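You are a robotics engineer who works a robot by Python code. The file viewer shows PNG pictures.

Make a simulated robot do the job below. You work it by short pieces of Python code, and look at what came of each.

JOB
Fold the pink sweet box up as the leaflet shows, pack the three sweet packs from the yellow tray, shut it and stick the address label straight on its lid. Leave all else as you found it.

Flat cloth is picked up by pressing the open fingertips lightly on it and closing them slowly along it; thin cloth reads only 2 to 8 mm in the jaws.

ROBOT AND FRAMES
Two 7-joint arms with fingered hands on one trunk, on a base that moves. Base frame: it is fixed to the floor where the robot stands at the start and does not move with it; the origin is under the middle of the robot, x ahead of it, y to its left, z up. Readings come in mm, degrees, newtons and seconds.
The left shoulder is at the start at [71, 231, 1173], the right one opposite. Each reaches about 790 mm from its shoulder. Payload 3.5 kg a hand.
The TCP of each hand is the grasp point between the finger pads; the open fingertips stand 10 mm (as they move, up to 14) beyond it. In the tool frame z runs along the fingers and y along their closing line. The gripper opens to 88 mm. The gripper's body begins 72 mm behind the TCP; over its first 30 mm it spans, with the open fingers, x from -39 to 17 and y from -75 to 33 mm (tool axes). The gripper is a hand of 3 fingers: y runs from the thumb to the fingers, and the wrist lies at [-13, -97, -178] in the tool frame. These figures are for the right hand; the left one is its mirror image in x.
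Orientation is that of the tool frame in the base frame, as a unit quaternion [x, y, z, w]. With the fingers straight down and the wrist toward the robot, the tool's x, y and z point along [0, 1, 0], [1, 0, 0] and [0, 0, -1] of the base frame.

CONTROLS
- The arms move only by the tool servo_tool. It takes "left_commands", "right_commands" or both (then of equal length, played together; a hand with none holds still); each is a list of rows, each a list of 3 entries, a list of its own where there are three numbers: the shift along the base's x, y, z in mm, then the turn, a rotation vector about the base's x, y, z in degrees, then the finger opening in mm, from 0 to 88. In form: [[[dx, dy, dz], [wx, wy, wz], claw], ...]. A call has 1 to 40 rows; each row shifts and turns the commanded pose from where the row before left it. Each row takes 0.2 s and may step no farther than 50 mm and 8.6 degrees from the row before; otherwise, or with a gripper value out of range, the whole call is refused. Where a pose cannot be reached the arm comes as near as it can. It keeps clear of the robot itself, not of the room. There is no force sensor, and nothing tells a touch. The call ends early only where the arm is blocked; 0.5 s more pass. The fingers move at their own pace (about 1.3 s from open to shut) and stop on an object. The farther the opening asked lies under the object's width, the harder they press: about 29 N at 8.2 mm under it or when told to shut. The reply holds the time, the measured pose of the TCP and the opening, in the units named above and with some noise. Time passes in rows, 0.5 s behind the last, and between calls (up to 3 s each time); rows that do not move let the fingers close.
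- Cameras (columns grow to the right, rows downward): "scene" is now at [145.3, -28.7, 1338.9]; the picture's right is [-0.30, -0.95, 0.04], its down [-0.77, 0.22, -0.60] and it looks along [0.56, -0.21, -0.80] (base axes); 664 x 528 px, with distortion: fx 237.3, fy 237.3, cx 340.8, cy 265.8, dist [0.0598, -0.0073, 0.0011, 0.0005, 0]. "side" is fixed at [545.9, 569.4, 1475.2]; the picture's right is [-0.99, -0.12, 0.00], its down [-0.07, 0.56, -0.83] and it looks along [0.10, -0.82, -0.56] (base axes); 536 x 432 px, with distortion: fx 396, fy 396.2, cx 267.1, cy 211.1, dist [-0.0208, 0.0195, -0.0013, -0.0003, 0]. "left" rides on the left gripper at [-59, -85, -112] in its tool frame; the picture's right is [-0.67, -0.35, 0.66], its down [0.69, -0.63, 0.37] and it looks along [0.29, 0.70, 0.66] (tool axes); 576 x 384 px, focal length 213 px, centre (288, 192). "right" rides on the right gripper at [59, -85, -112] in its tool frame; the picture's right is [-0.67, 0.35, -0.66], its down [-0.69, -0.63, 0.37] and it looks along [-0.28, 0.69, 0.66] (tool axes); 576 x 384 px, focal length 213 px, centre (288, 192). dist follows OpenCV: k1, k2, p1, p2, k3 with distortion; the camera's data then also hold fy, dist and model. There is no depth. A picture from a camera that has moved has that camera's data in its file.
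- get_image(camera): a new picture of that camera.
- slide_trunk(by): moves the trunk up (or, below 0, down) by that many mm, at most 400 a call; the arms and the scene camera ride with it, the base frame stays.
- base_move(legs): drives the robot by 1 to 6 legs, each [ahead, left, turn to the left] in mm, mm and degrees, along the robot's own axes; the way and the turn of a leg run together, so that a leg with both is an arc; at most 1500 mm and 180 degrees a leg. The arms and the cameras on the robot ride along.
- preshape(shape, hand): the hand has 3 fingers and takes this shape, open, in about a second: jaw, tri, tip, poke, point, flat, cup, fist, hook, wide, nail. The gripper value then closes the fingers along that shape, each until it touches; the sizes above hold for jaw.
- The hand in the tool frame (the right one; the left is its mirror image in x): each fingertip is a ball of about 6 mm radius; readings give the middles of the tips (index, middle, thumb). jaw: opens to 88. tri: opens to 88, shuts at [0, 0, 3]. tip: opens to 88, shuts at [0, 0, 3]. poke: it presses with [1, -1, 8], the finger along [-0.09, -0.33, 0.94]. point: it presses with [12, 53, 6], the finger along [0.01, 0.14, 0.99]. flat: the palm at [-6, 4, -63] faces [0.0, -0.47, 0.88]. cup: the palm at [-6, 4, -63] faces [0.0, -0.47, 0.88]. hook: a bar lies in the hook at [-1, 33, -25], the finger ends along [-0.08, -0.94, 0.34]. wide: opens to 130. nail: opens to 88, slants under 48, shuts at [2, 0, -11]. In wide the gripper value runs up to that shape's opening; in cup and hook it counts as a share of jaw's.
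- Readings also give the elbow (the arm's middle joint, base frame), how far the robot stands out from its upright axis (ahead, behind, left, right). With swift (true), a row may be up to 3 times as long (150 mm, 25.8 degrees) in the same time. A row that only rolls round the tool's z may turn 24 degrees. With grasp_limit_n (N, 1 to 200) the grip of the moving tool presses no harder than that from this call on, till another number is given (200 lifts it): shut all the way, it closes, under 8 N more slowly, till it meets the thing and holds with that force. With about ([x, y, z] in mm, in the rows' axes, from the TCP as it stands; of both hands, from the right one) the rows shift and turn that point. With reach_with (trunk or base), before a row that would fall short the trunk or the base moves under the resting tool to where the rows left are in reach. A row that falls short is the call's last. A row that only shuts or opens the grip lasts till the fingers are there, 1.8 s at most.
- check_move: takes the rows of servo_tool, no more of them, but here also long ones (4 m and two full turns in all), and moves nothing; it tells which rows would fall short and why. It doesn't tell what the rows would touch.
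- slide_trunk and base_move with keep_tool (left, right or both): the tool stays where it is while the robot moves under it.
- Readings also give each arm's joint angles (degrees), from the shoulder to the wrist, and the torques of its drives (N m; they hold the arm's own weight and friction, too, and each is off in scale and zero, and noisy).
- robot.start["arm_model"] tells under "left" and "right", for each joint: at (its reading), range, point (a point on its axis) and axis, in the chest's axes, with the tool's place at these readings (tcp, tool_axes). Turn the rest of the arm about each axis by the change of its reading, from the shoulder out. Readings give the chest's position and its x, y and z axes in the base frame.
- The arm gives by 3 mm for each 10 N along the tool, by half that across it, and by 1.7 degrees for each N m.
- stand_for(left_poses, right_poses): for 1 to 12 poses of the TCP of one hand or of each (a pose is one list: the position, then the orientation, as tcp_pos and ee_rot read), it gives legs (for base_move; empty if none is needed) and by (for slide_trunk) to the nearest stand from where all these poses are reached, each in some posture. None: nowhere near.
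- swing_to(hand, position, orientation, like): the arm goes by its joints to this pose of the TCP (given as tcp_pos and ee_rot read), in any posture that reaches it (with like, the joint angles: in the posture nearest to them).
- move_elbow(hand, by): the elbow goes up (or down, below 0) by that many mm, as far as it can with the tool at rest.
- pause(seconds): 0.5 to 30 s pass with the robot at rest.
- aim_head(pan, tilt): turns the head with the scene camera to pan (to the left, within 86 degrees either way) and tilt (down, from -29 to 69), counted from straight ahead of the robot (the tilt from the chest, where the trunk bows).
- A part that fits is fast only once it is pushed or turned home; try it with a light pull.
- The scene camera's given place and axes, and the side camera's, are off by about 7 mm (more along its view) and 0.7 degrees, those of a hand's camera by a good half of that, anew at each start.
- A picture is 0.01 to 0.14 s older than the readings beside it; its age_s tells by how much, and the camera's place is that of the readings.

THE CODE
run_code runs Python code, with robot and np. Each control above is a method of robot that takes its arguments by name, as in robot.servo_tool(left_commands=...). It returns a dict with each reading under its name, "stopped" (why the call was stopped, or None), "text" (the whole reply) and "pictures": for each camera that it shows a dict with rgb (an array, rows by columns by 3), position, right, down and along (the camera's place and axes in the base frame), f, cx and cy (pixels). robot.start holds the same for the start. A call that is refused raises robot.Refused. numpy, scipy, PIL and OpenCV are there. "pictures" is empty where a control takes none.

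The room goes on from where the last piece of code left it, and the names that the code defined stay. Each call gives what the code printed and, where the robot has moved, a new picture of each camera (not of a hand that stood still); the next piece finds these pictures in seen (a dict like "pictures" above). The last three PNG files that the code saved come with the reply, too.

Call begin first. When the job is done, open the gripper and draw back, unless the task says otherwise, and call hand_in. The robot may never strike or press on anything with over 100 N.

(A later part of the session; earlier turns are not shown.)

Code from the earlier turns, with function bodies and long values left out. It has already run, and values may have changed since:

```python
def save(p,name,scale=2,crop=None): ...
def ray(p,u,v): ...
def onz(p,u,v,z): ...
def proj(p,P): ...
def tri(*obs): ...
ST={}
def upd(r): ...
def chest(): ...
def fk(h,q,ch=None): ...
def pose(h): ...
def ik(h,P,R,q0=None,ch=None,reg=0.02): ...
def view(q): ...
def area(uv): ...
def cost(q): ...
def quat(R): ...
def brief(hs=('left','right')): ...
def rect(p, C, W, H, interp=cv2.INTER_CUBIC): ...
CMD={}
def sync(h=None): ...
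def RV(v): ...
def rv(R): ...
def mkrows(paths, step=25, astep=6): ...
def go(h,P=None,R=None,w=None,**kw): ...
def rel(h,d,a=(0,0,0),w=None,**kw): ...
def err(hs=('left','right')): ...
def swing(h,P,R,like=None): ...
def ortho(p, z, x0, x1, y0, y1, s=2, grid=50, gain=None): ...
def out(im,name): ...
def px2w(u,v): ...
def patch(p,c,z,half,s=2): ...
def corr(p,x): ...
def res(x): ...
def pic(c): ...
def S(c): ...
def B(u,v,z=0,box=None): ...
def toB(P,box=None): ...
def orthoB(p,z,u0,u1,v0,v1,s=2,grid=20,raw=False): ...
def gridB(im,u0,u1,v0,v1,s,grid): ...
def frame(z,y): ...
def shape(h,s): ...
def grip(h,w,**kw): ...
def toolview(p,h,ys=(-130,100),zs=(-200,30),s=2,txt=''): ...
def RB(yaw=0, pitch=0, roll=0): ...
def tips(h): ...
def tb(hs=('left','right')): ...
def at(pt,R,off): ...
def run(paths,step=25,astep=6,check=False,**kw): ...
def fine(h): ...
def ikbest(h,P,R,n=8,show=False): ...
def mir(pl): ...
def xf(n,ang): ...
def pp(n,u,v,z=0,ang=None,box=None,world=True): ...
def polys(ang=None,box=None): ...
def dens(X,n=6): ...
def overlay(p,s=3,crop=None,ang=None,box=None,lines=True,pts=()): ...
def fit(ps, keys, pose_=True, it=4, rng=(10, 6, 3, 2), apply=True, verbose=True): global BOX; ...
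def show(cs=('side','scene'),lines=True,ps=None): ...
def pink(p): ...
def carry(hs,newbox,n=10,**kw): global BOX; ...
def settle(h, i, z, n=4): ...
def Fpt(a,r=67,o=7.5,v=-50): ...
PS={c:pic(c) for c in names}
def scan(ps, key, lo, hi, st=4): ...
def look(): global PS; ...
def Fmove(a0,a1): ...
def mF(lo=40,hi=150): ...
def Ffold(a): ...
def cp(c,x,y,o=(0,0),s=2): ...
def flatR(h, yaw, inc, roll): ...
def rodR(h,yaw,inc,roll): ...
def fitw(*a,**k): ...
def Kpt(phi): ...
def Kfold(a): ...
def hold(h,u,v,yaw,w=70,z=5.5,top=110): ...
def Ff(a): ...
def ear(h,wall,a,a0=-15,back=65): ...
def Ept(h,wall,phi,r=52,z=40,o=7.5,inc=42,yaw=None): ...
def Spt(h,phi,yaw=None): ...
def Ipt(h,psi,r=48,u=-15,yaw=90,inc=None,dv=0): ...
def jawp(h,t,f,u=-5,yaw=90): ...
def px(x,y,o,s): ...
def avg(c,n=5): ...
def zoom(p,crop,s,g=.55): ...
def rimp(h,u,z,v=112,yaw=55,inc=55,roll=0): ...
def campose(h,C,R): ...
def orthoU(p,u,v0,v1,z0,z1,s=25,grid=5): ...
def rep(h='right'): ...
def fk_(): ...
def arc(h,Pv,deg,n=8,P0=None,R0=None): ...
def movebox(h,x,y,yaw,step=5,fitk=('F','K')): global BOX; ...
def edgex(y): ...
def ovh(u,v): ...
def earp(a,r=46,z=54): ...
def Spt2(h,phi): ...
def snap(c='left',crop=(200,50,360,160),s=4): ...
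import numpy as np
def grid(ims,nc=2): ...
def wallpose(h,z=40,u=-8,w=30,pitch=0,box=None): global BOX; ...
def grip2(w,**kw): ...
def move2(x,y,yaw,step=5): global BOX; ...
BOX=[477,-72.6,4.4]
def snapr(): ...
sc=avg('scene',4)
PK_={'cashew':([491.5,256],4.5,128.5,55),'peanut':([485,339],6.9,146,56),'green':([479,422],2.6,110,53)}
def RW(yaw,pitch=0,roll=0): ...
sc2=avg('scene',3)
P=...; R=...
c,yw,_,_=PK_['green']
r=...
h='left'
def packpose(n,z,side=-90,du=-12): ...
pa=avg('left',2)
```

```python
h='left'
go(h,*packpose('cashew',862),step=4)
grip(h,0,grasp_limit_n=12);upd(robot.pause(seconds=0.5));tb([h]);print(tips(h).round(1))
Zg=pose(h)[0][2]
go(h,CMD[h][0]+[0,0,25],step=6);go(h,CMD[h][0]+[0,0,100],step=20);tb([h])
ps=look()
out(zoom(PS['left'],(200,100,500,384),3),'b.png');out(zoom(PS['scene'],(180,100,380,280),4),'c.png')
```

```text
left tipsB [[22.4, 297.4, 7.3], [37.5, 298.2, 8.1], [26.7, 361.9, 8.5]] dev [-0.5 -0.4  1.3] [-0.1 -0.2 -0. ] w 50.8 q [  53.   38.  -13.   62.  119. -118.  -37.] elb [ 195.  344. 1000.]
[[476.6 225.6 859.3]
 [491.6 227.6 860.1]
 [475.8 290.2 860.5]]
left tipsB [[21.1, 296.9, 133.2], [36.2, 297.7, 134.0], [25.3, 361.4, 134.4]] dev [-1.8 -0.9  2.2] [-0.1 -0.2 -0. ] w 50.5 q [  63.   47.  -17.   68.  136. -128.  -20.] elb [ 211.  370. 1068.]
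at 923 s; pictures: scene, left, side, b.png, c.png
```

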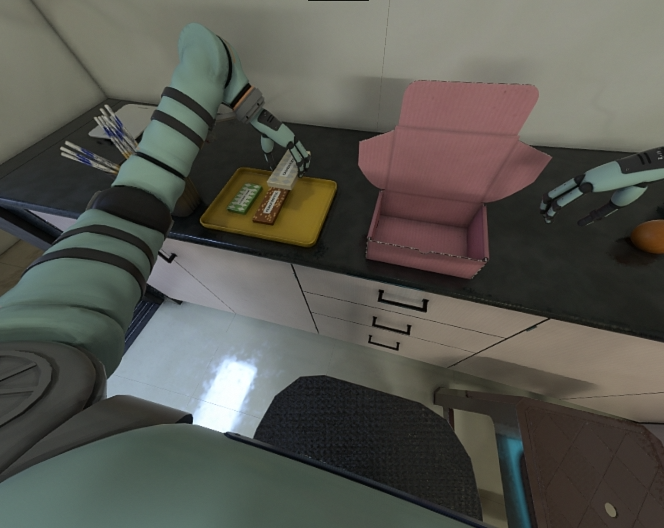

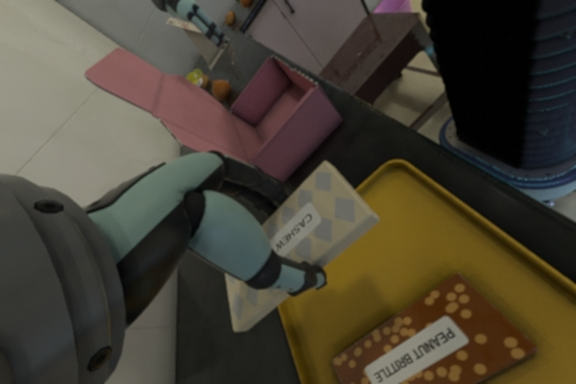

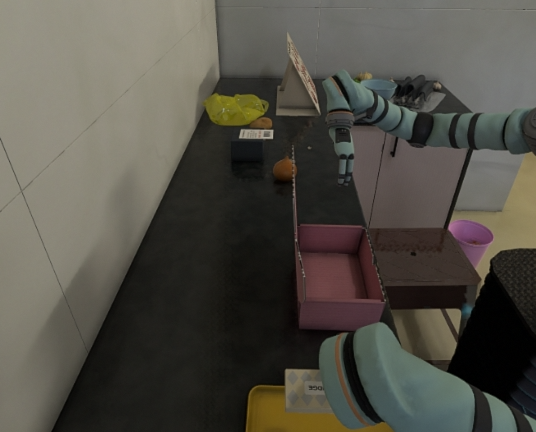

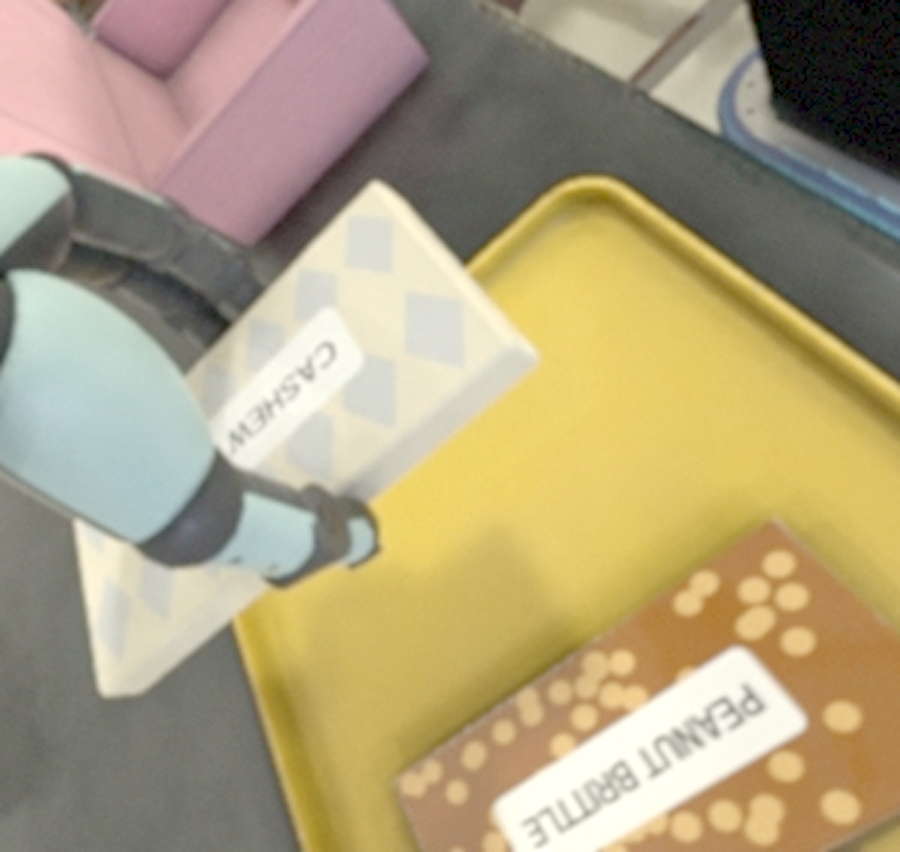

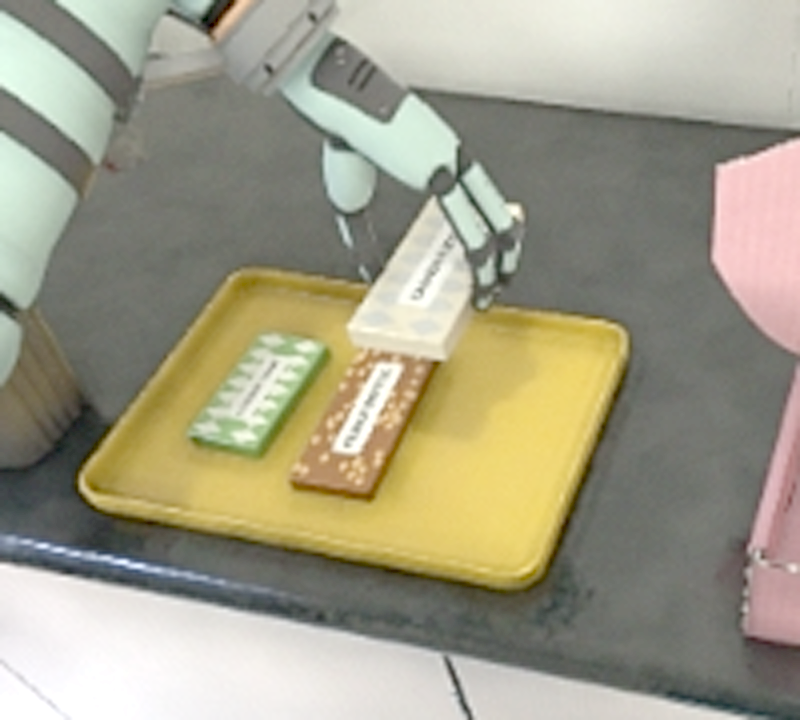

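```python
h='left'
run({h:[(B(-30,220,135),RB(-90),None),(B(-30,-42,125),None,None),(B(-9,-42,95),None,None)]},step=20);fine(h)
ps=look();fitw(ps,['F','K'],pose_=True,apply=False)
# outline of the pack as believed
def packlines(h,L_,W_,du,ztop):
    P,R=pose(h);ax=-R[:,0] if h=='left' else R[:,0]
    return P,R
P,R=pose(h)
ax=R[:,0]*np.sign((R[:,0])@(B(1,0,0)-B(0,0,0)))
cor=[P+ax*(12+a*64)+R[:,1]*b*27.5+np.array([0,0,869-Zg]) for a,b in ((-1,-1),(-1,1),(1,1),(1,-1))]
out(overlay(PS['left'],3,crop=(180,60,500,384),pts=cor),'a.png');out(overlay(PS['side'],6,crop=(270,170,410,340),pts=cor),'b.png')
```

```text
fit [475.3 -73.2   3.6] {'F': np.float64(87.2), 'K': np.float64(84.6)} n 887 med 0.7
at 929 s; pictures: scene, left, side, a.png, b.png
```

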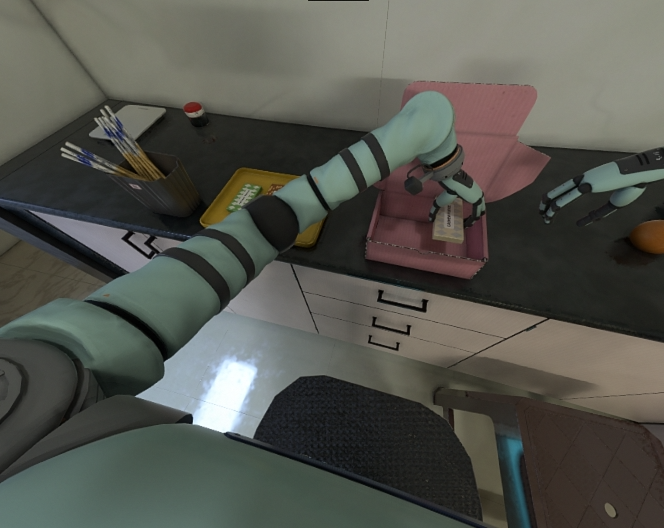

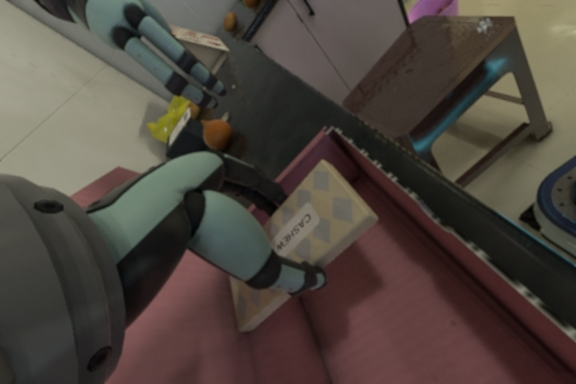

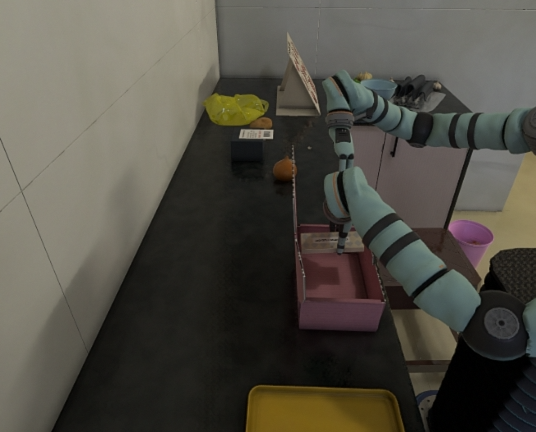

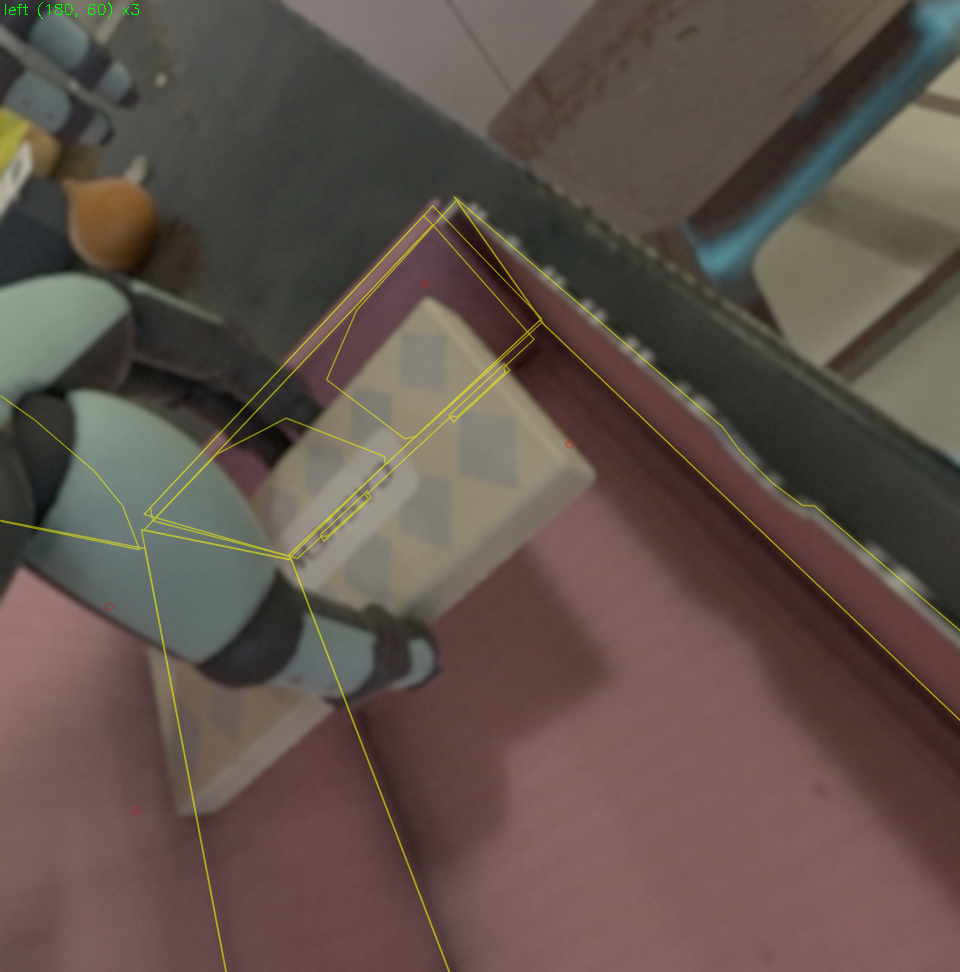

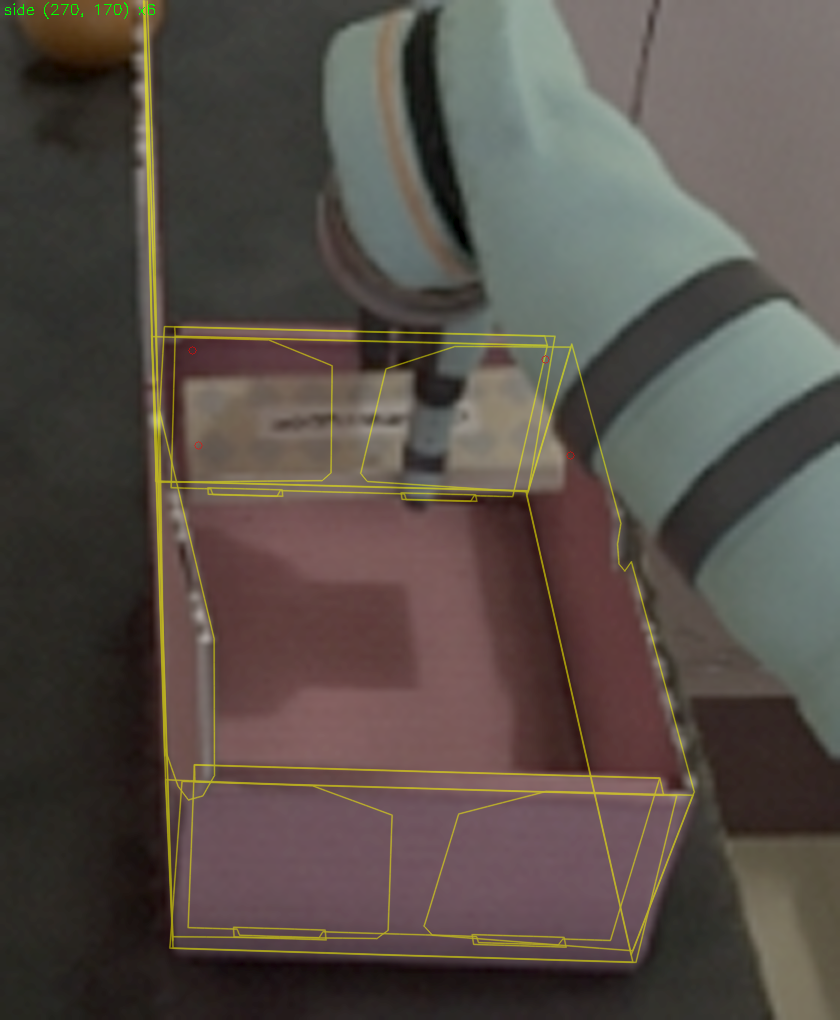

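```python
h='left'
BOX=[476,-73,3.8]
go(h,B(-11,-42,80),RB(-90),step=10);go(h,B(-11,-42,28),step=10);fine(h)
pa=avg('side',2)
go(h,B(-11,-42,11),step=3);tb([h])
grip(h,64);upd(robot.pause(seconds=0.5))
go(h,B(-14,-42,40),step=8);go(h,B(-25,-30,130),step=20)
ps=look();fitw(ps,['F','K'],pose_=True,apply=False)
out(zoom(PS['left'],(180,60,500,384),3),'a.png');out(zoom(PS['side'],(270,170,410,340),6),'b.png')
```

```text
left tipsB [[-17.7, -72.1, 9.3], [-3.5, -72.3, 9.3], [-13.6, -7.9, 10.1]] dev [-1.4 -1.   1.8] [ 0.  -0.1 -0.2] w 51.4 q [ 68.   8. -40.  63.  95. -87. -17.] elb [ 254.  169. 1011.]
fit [475.6 -73.4   3.9] {'F': np.float64(86.9), 'K': np.float64(84.5)} n 959 med 0.84
at 938 s; pictures: scene, left, side, a.png, b.png
```

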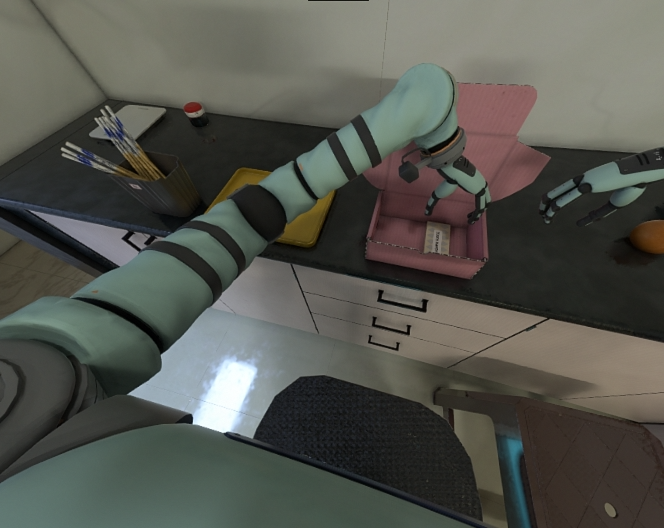

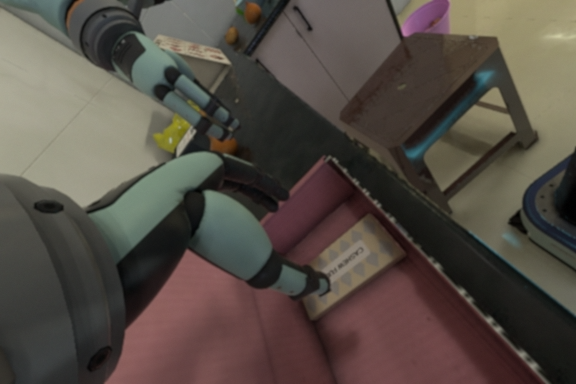

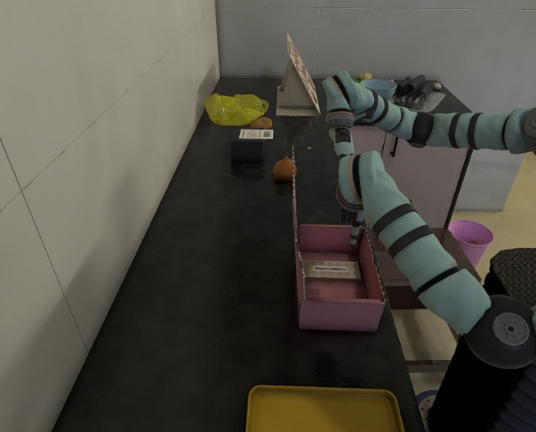

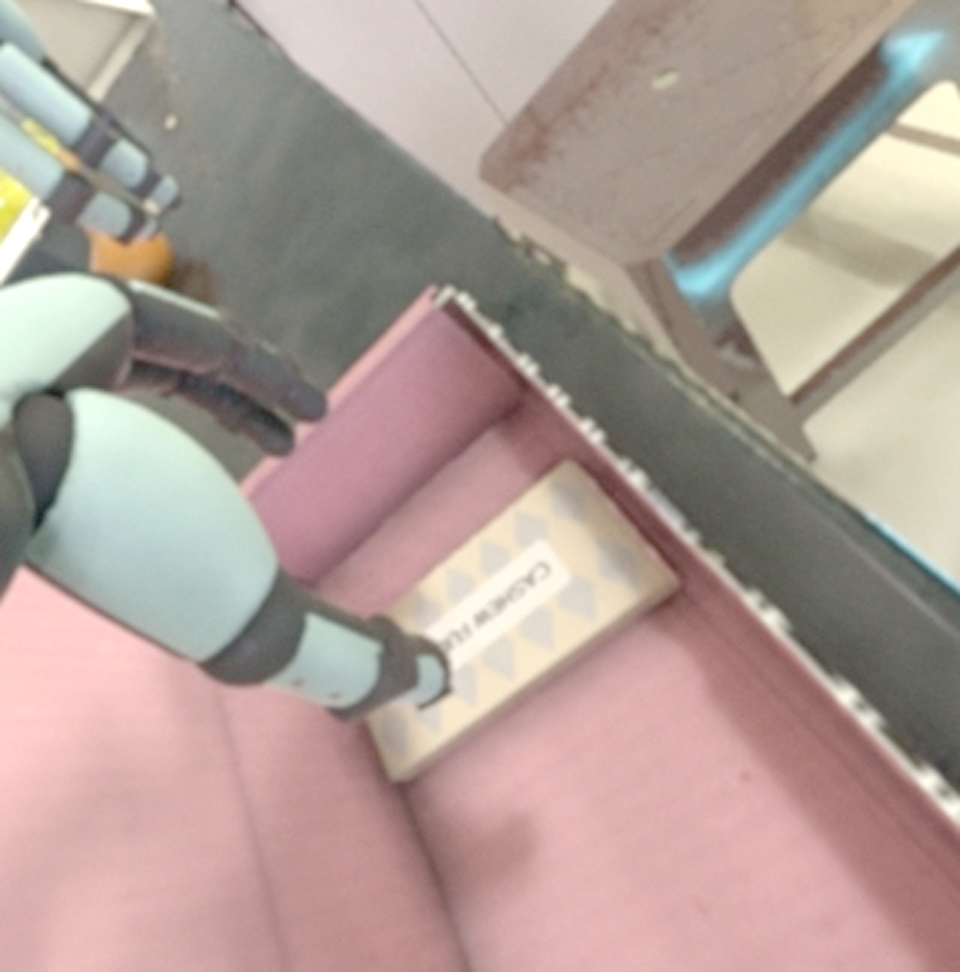

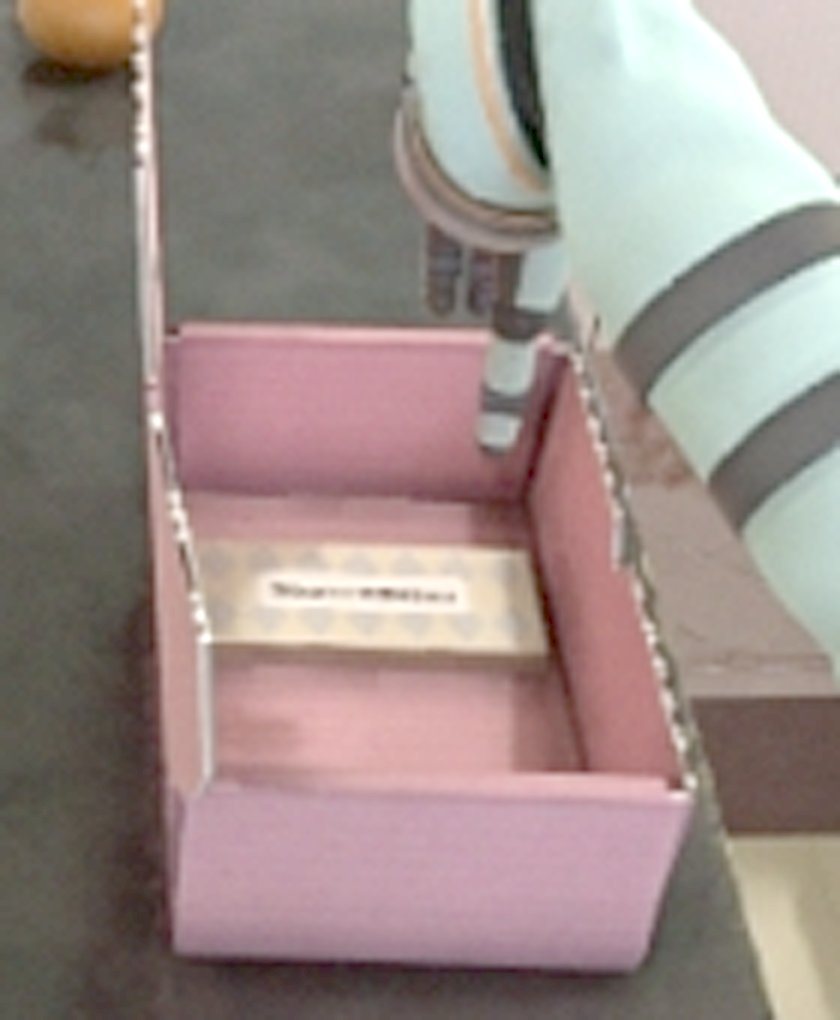

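```python
ims=[orthoB(PS[c],z,-90,90,-120,120,s=2.5) for c in ('left','side') for z in (0,15)]
out(grid(ims),'a.png')
```

```text
at 938 s; pictures: a.png
```

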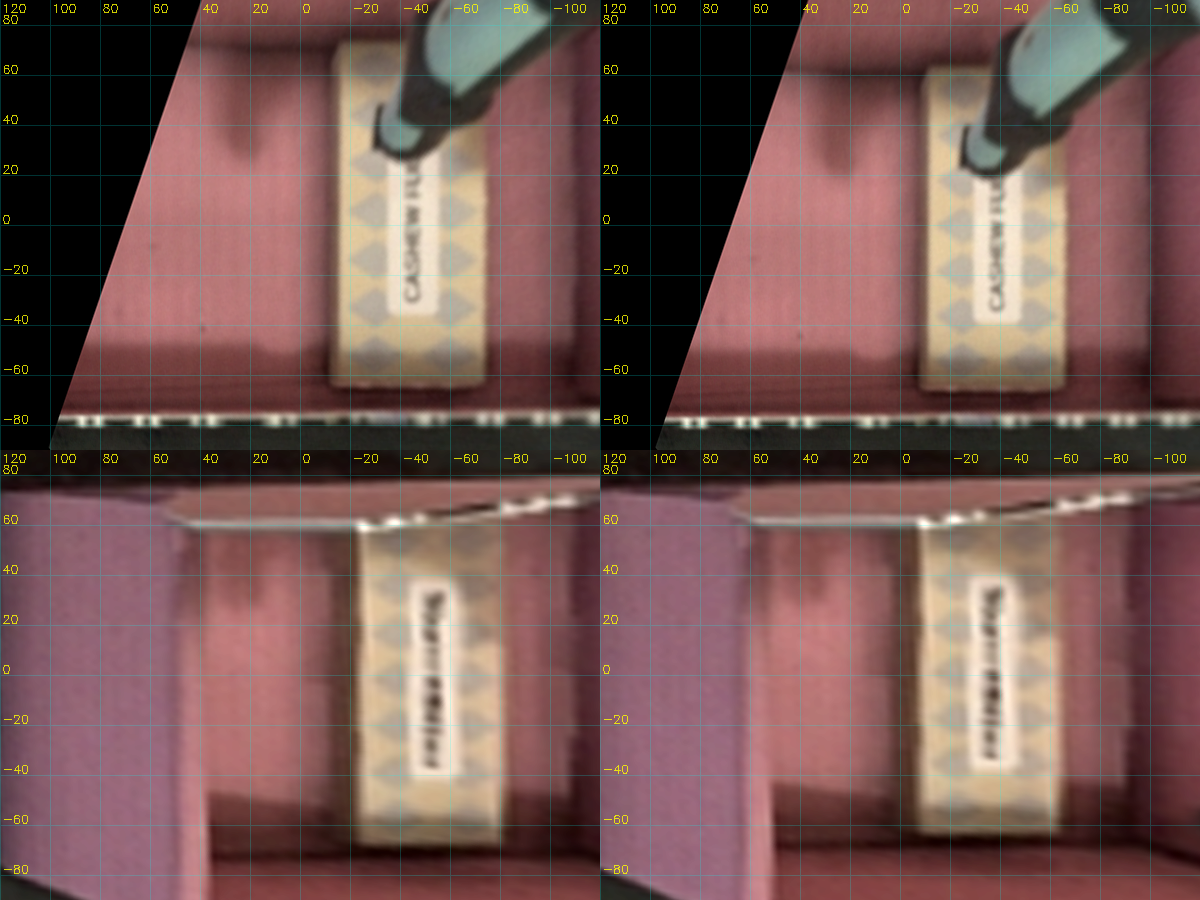

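```python
h='left'
run({h:[(B(-6,-38,60),RB(-90),68),(B(-6,-38,30),None,None)]},step=15);fine(h)
go(h,B(-6,-38,10),step=5);grip(h,0,grasp_limit_n=10);upd(robot.pause(seconds=0.5));tb([h])
go(h,B(-0.5,-41,11),step=2);tb([h]);grip(h,66);upd(robot.pause(seconds=0.5))
go(h,B(-3,-41,40),step=8);go(h,B(-25,-30,130),step=20)
ps=look()
ims=[orthoB(PS[c],z,-90,90,-120,120,s=2.5) for c in ('left','side') for z in (15,)]
out(grid(ims),'a.png')
path=[(B(-30,220,140),RB(-90),68),(np.array([480,330,980.]),RW(-10),68),(np.array([479,380,970.]),RW(50),68),(*packpose('green',950,side=90,du=0),68)]
run({h:path},step=40,astep=8,check=True)
```

```text
left tipsB [[-9.7, -71.1, 6.9], [4.9, -70.8, 7.3], [-5.8, -7.8, 7.5]] dev [ 0.3 -2.5  0.1] [ 0.1 -0.1  0.3] w 51.5 q [ 69.   8. -40.  60.  95. -86. -19.] elb [ 257.  169. 1012.]
left tipsB [[-3.9, -74.2, 8.0], [12.0, -73.8, 7.9], [1.3, -10.8, 8.1]] dev [ 1.9 -2.5 -0.3] [ 0.1 -0.1  0.3] w 51.1 q [ 70.   7. -40.  57.  96. -86. -20.] elb [ 259.  165. 1020.]
31 every row is in reach
left fingertips at the last pose, as now bent (base frame): [[484.0, 458.0, 948.0], [470.0, 459.0, 948.0], [482.0, 380.0, 947.0]]
at 949 s; pictures: scene, side, a.png
```

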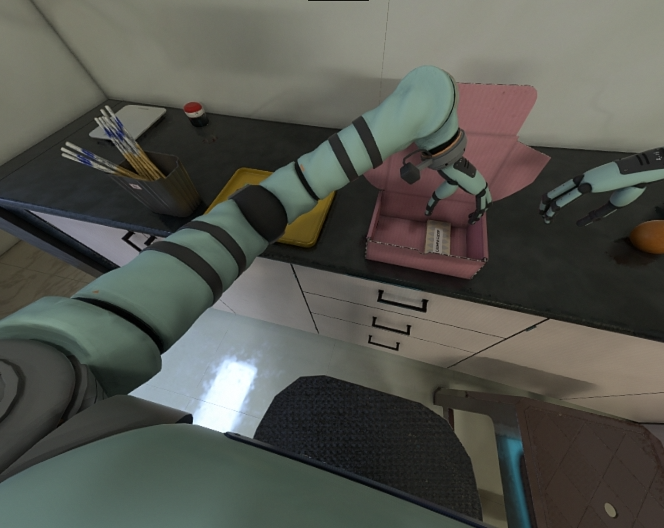

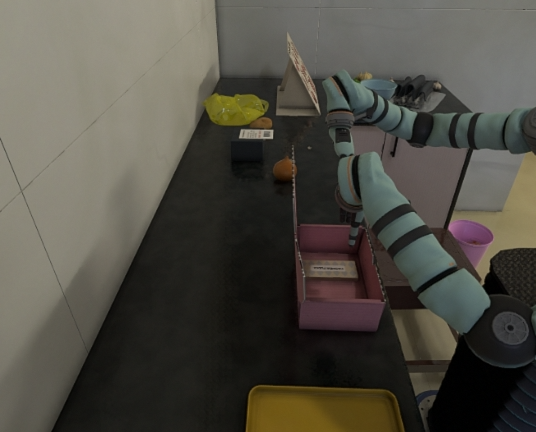

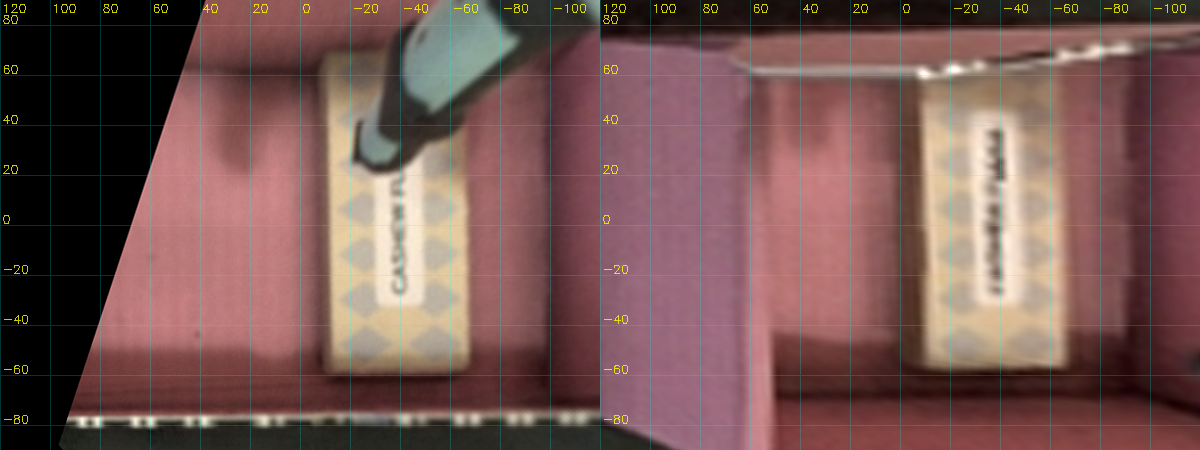

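```python
h='left'
run({h:path},step=30,astep=7)
go(h,*packpose('green',895,side=90,du=0));fine(h);tb([h])
pa=avg('left',2)
out(ortho(pa,869,400,560,340,500,s=4,grid=20),'a.png');out(zoom(avg('scene',2),(130,100,350,270),4),'b.png');print(tips(h).round(1))
```

```text
left tipsB [[41.5, 532.2, 38.7], [27.7, 534.0, 38.5], [34.8, 452.5, 39.0]] dev [-0.2  0.  -0.9] [-0.1 -0.3  0.1] w 67.9 q [  59.   54.  -40.   74.   85. -136.  156.] elb [ 187.  392. 1062.]
[[482.2 460.8 890.7]
 [468.2 461.6 890.5]
 [480.7 380.8 891. ]]
at 959 s; pictures: scene, left, side, a.png, b.png
```

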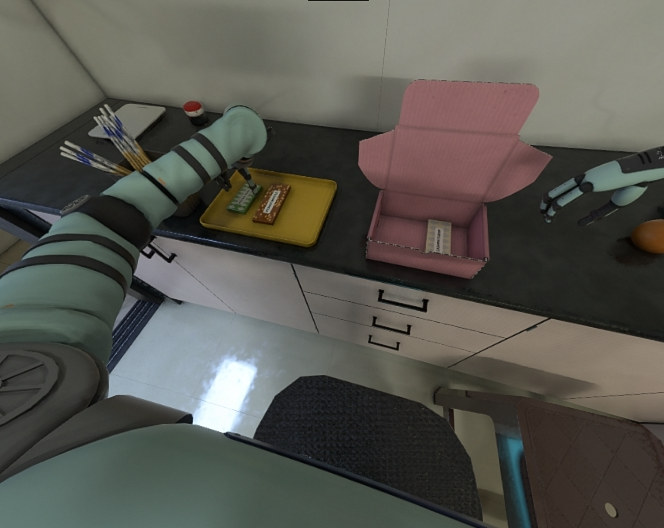

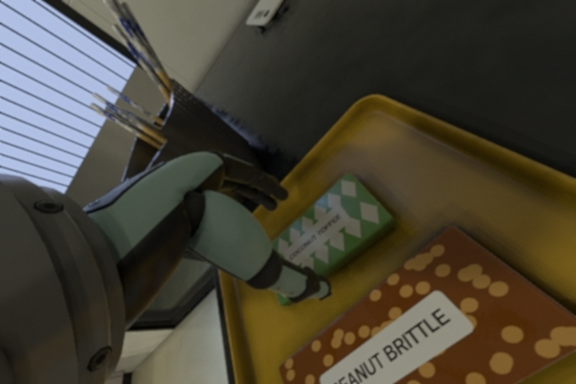

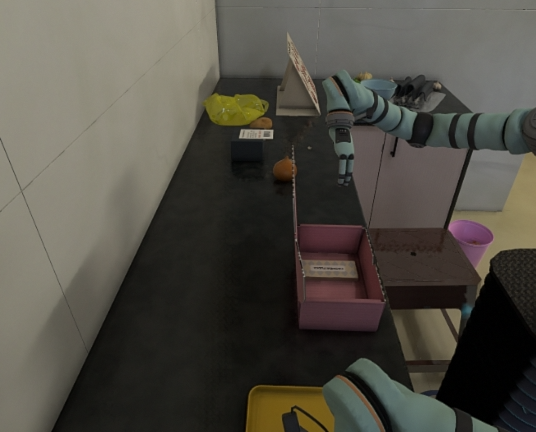

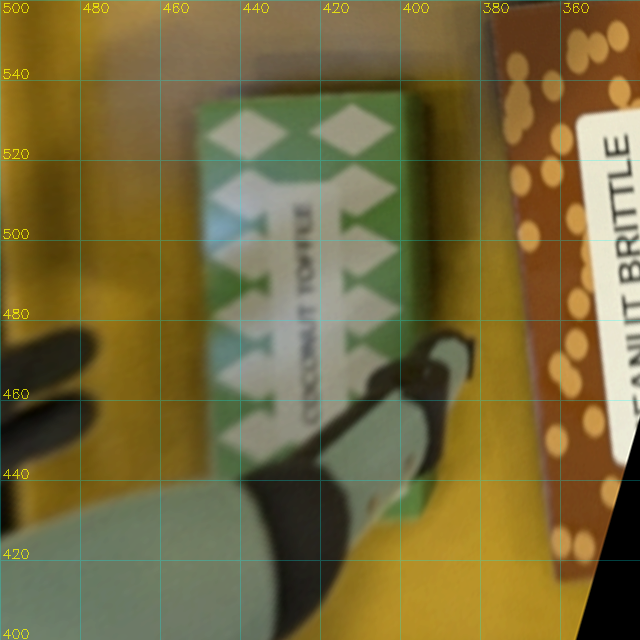

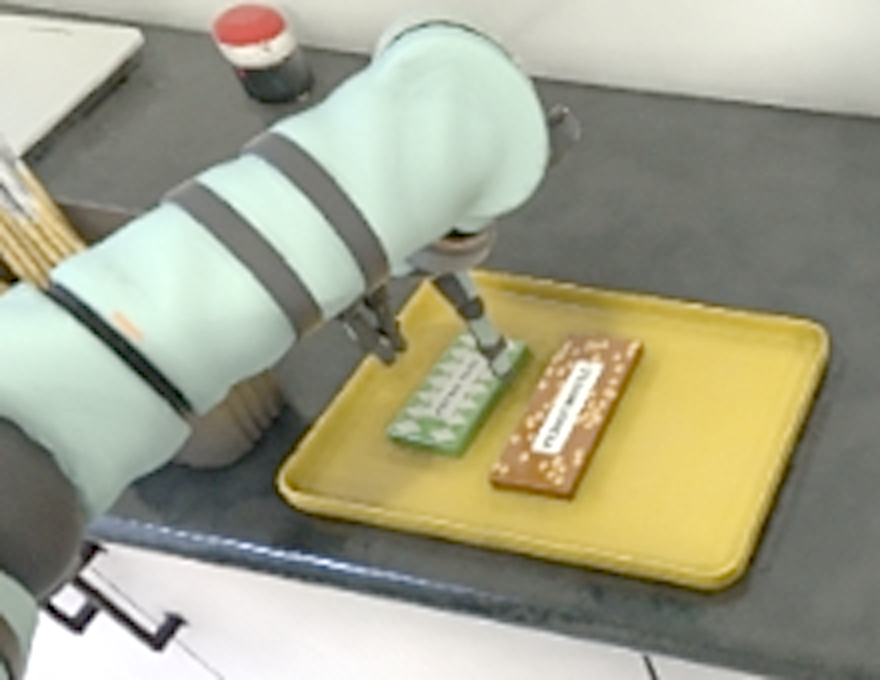

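```python
h='left'
PK_['green']=([482.5,423],2.6,107,51)
go(h,*packpose('green',862,side=90,du=0),step=8);tb([h])
grip(h,0,grasp_limit_n=12);upd(robot.pause(seconds=0.5));tb([h]);Zg=pose(h)[0][2];print(Zg)
go(h,CMD[h][0]+[0,0,25],step=6);go(h,CMD[h][0]+[0,-30,60],step=20);tb([h])
ps=look()
out(zoom(PS['left'],(200,100,500,384),3),'b.png')
```

```text
left tipsB [[44.6, 533.1, 7.3], [30.7, 534.9, 7.0], [37.8, 453.4, 7.2]] dev [-0.7  0.1  0.5] [ 0.1 -0.3  0.1] w 68.0 q [  58.   52.  -42.   70.   78. -129.  152.] elb [ 189.  384. 1047.]
left tipsB [[44.3, 526.8, 7.8], [30.1, 531.1, 7.7], [38.6, 462.1, 7.7]] dev [-0.3  1.5  0.7] [ 0.2 -0.2  0. ] w 56.3 q [  58.   52.  -42.   70.   78. -129.  152.] elb [ 189.  384. 1047.]
862.7
left tipsB [[41.0, 493.6, 90.4], [26.6, 495.3, 89.9], [36.0, 432.3, 91.2]] dev [-1.9 -0.4 -1. ] [ 0.  -0.3  0.3] w 48.9 q [  68.   58.  -49.   78.  102. -145.  168.] elb [ 200.  395. 1105.]
at 964 s; pictures: scene, left, side, b.png
```

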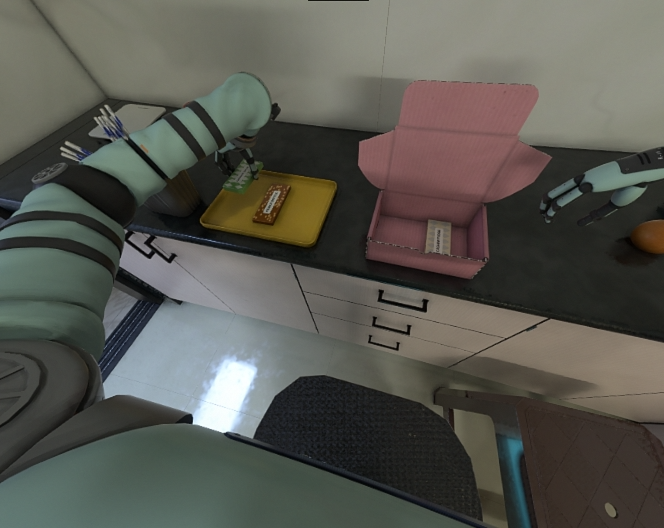

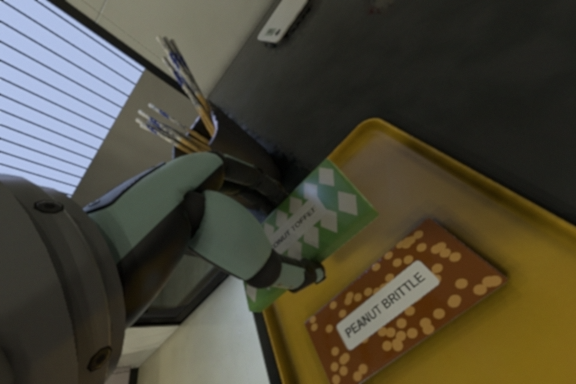

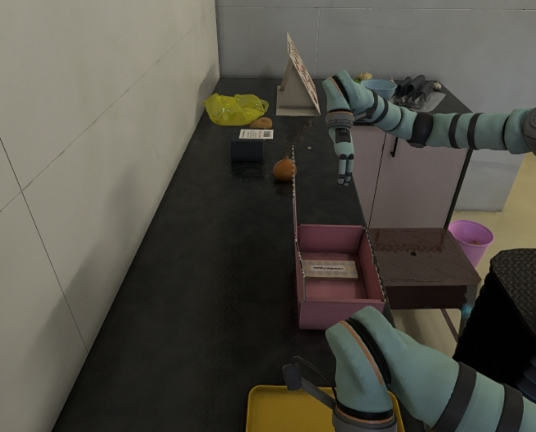

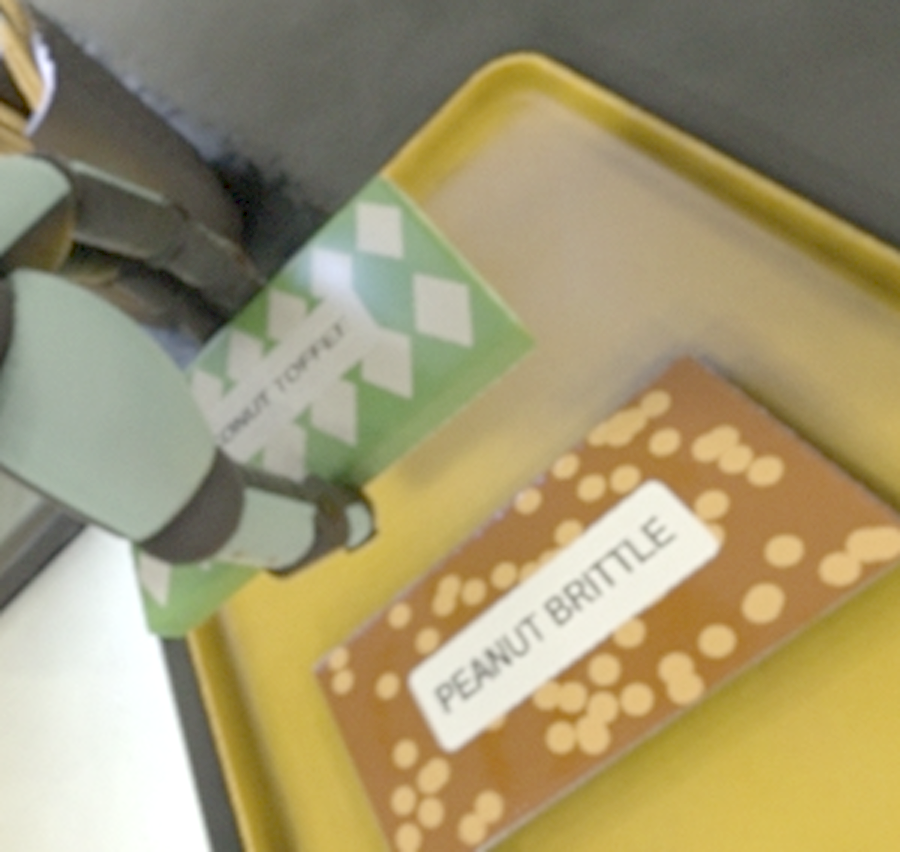

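```python
h='left'
run({h:[(np.array([479,370,960.]),RW(50),None),(np.array([480,320,980.]),RW(-10),None),(B(-30,230,135),RB(-90),None),(B(-25,40,125),None,None),(B(4,40,95),None,None)]},step=20,astep=6);fine(h)
go(h,B(4,40,30),step=10);fine(h);tb([h])
pa=avg('left',2)
go(h,B(4,40,11),step=3);tb([h])
grip(h,61);upd(robot.pause(seconds=0.5))
go(h,B(3,40,40),step=8);go(h,B(-25,40,130),step=20)
ps=look();fitw(ps,['F','K'],pose_=True,apply=False)
ims=[orthoB(PS[c],z,-90,90,-120,120,s=2.5) for c in ('left','side') for z in (15,)]
out(grid(ims),'a.png')
```

```text
left tipsB [[-2.5, 12.1, 26.5], [12.8, 10.5, 27.4], [3.4, 73.0, 28.2]] dev [-1.4  1.3  0.9] [ 0.2 -0.1 -0.1] w 48.7 q [ 67.  22. -42.  71. 106. -89. -18.] elb [ 260.  242. 1022.]
left tipsB [[-2.0, 12.0, 7.7], [13.3, 10.4, 8.6], [3.3, 73.7, 9.0]] dev [-0.9  1.2  1.1] [ 0.2 -0.1 -0.1] w 48.7 q [ 66.  21. -42.  70. 104. -88. -20.] elb [ 249.  237. 1014.]
fit [476.5 -73.4   4. ] {'F': np.float64(86.9), 'K': np.float64(84.6)} n 1017 med 0.73
at 984 s; pictures: scene, left, side, a.png
```

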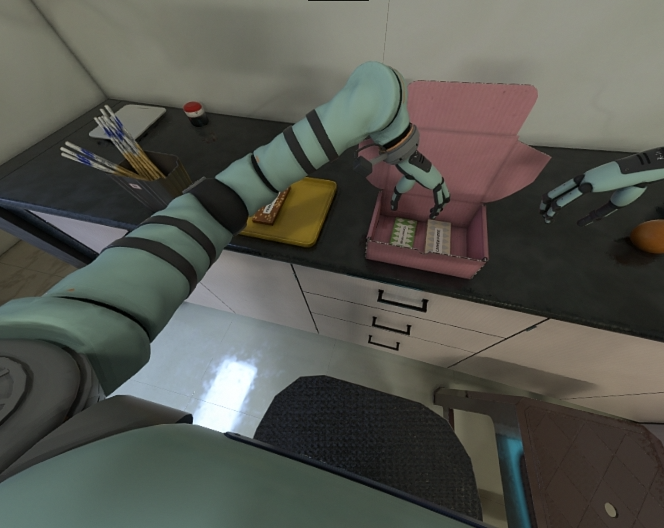

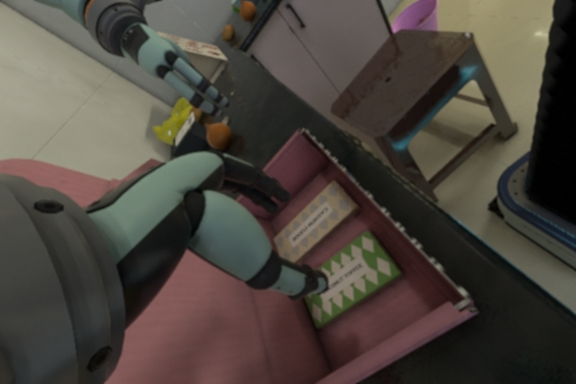

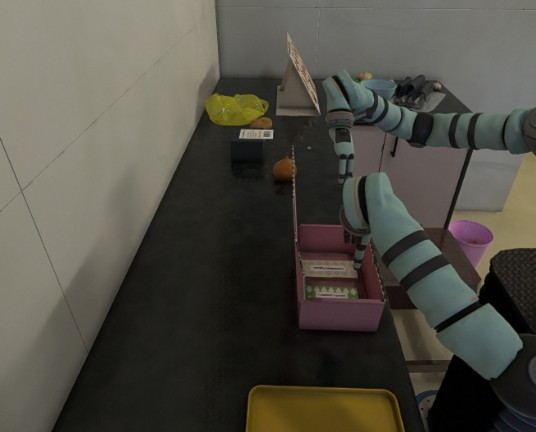

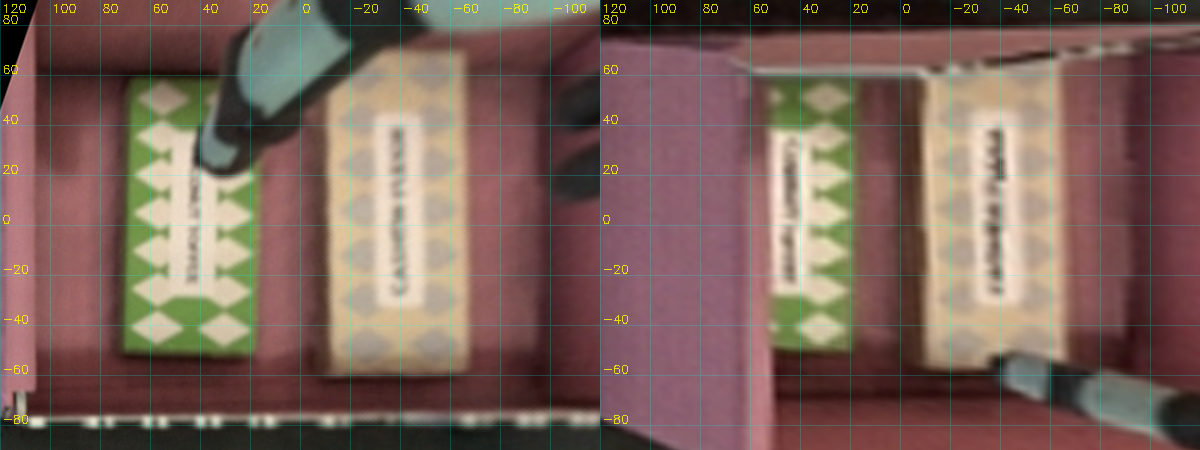

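```python
h='left'
PK_['peanut']=([486,339],6.9,146,56)
run({h:[(B(-30,230,135),RB(-90),74),(*packpose('peanut',950,du=0),74),(*packpose('peanut',895,du=0),74)]},step=30);fine(h);tb([h])
pa=avg('left',2)
out(ortho(pa,867,390,580,280,400,s=4,grid=20),'a.png');print(tips(h).round(1))
```

```text
left tipsB [[34.4, 368.4, 39.6], [49.4, 368.8, 40.8], [34.3, 455.2, 40.0]] dev [-0.   0.8  0.4] [-0.1  0.1  0.3] w 74.5 q [  61.   50.  -26.   47.  133. -115.  -48.] elb [ 200.  377. 1064.]
[[485.9 296.9 891.6]
 [500.8 298.2 892.8]
 [480.1 383.5 892. ]]
at 989 s; pictures: scene, left, side, a.png
```

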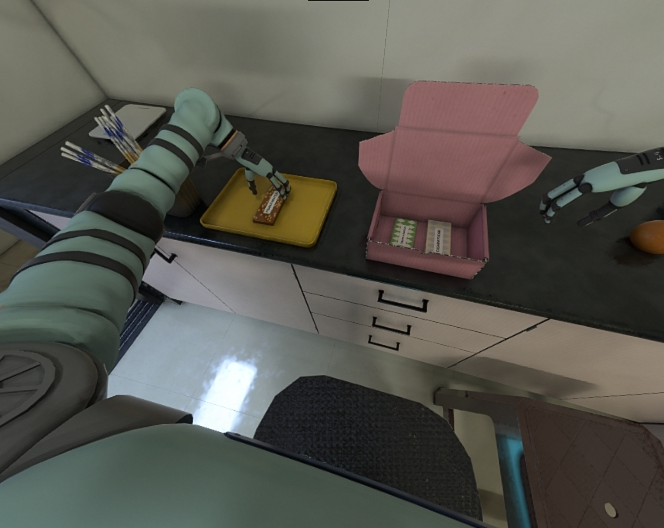

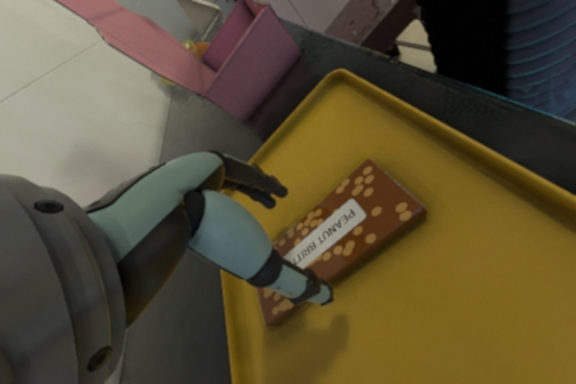

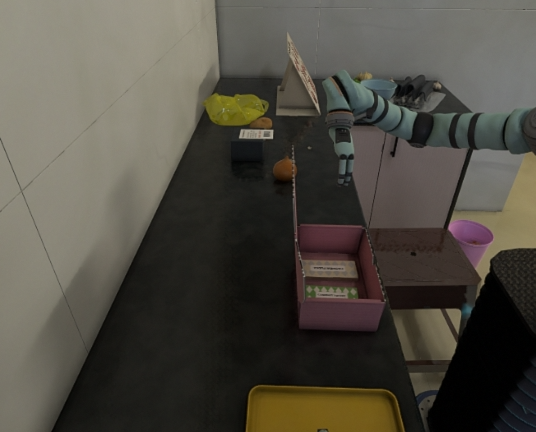

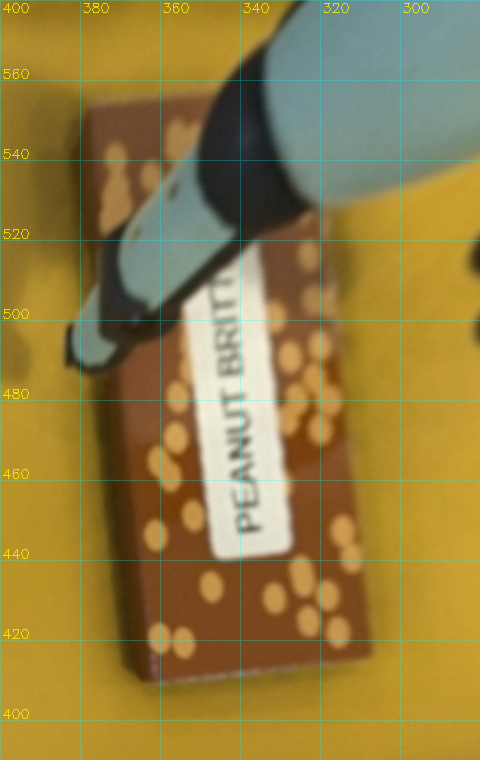

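```python
h='left'
PK_['peanut']=([484.5,341],6.5,146,56)
go(h,*packpose('peanut',861.5,du=0),step=8);tb([h])
grip(h,0,grasp_limit_n=12);upd(robot.pause(seconds=1.0));tb([h]);Zg=pose(h)[0][2];print(Zg)
go(h,CMD[h][0]+[0,0,25],step=6);go(h,CMD[h][0]+[0,-30,80],step=20);tb([h])
assert 48<ST['left_width']<58
run({h:[(np.array([470,240,985.]),RW(-40),None),(B(-25,200,135),RB(0),None),(B(-15,2,125),None,None),(B(6,2,95),None,None)]},step=20,astep=6);fine(h);tb([h])
ps=look()
out(zoom(PS['left'],(180,60,500,384),3),'a.png');out(zoom(PS['side'],(270,170,410,340),6),'b.png')
```

```text
left tipsB [[35.5, 370.5, 7.6], [50.5, 370.8, 8.8], [36.3, 457.3, 7.6]] dev [2.9 0.8 1.7] [-0.3 -0.   0.2] w 74.4 q [  61.   47.  -25.   41.  129. -114.  -54.] elb [ 207.  368. 1055.]
left tipsB [[36.2, 375.7, 7.2], [51.0, 379.0, 9.1], [37.3, 446.2, 8.5]] dev [3.4 0.3 2.3] [-0.1 -0.   0.3] w 59.5 q [  61.   47.  -26.   41.  129. -114.  -54.] elb [ 208.  364. 1055.]
863.8
left tipsB [[33.4, 348.9, 114.7], [47.7, 349.4, 114.9], [34.5, 415.0, 116.7]] dev [2.5 1.3 4.2] [-0.1  0.1  0.3] w 53.5 q [  66.   54.  -27.   56.  140. -121.  -34.] elb [ 204.  385. 1091.]
left tipsB [[41.3, -4.3, 91.9], [41.9, 9.7, 92.8], [-23.6, -0.1, 93.3]] dev [ 1.2 -1.7  0.7] [-0.1 -0.1  0.3] w 53.5 q [  84.   20.  -62.   88.   76. -111.  113.] elb [ 285.  205. 1089.]
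at 1002 s; pictures: scene, left, side, a.png, b.png
```

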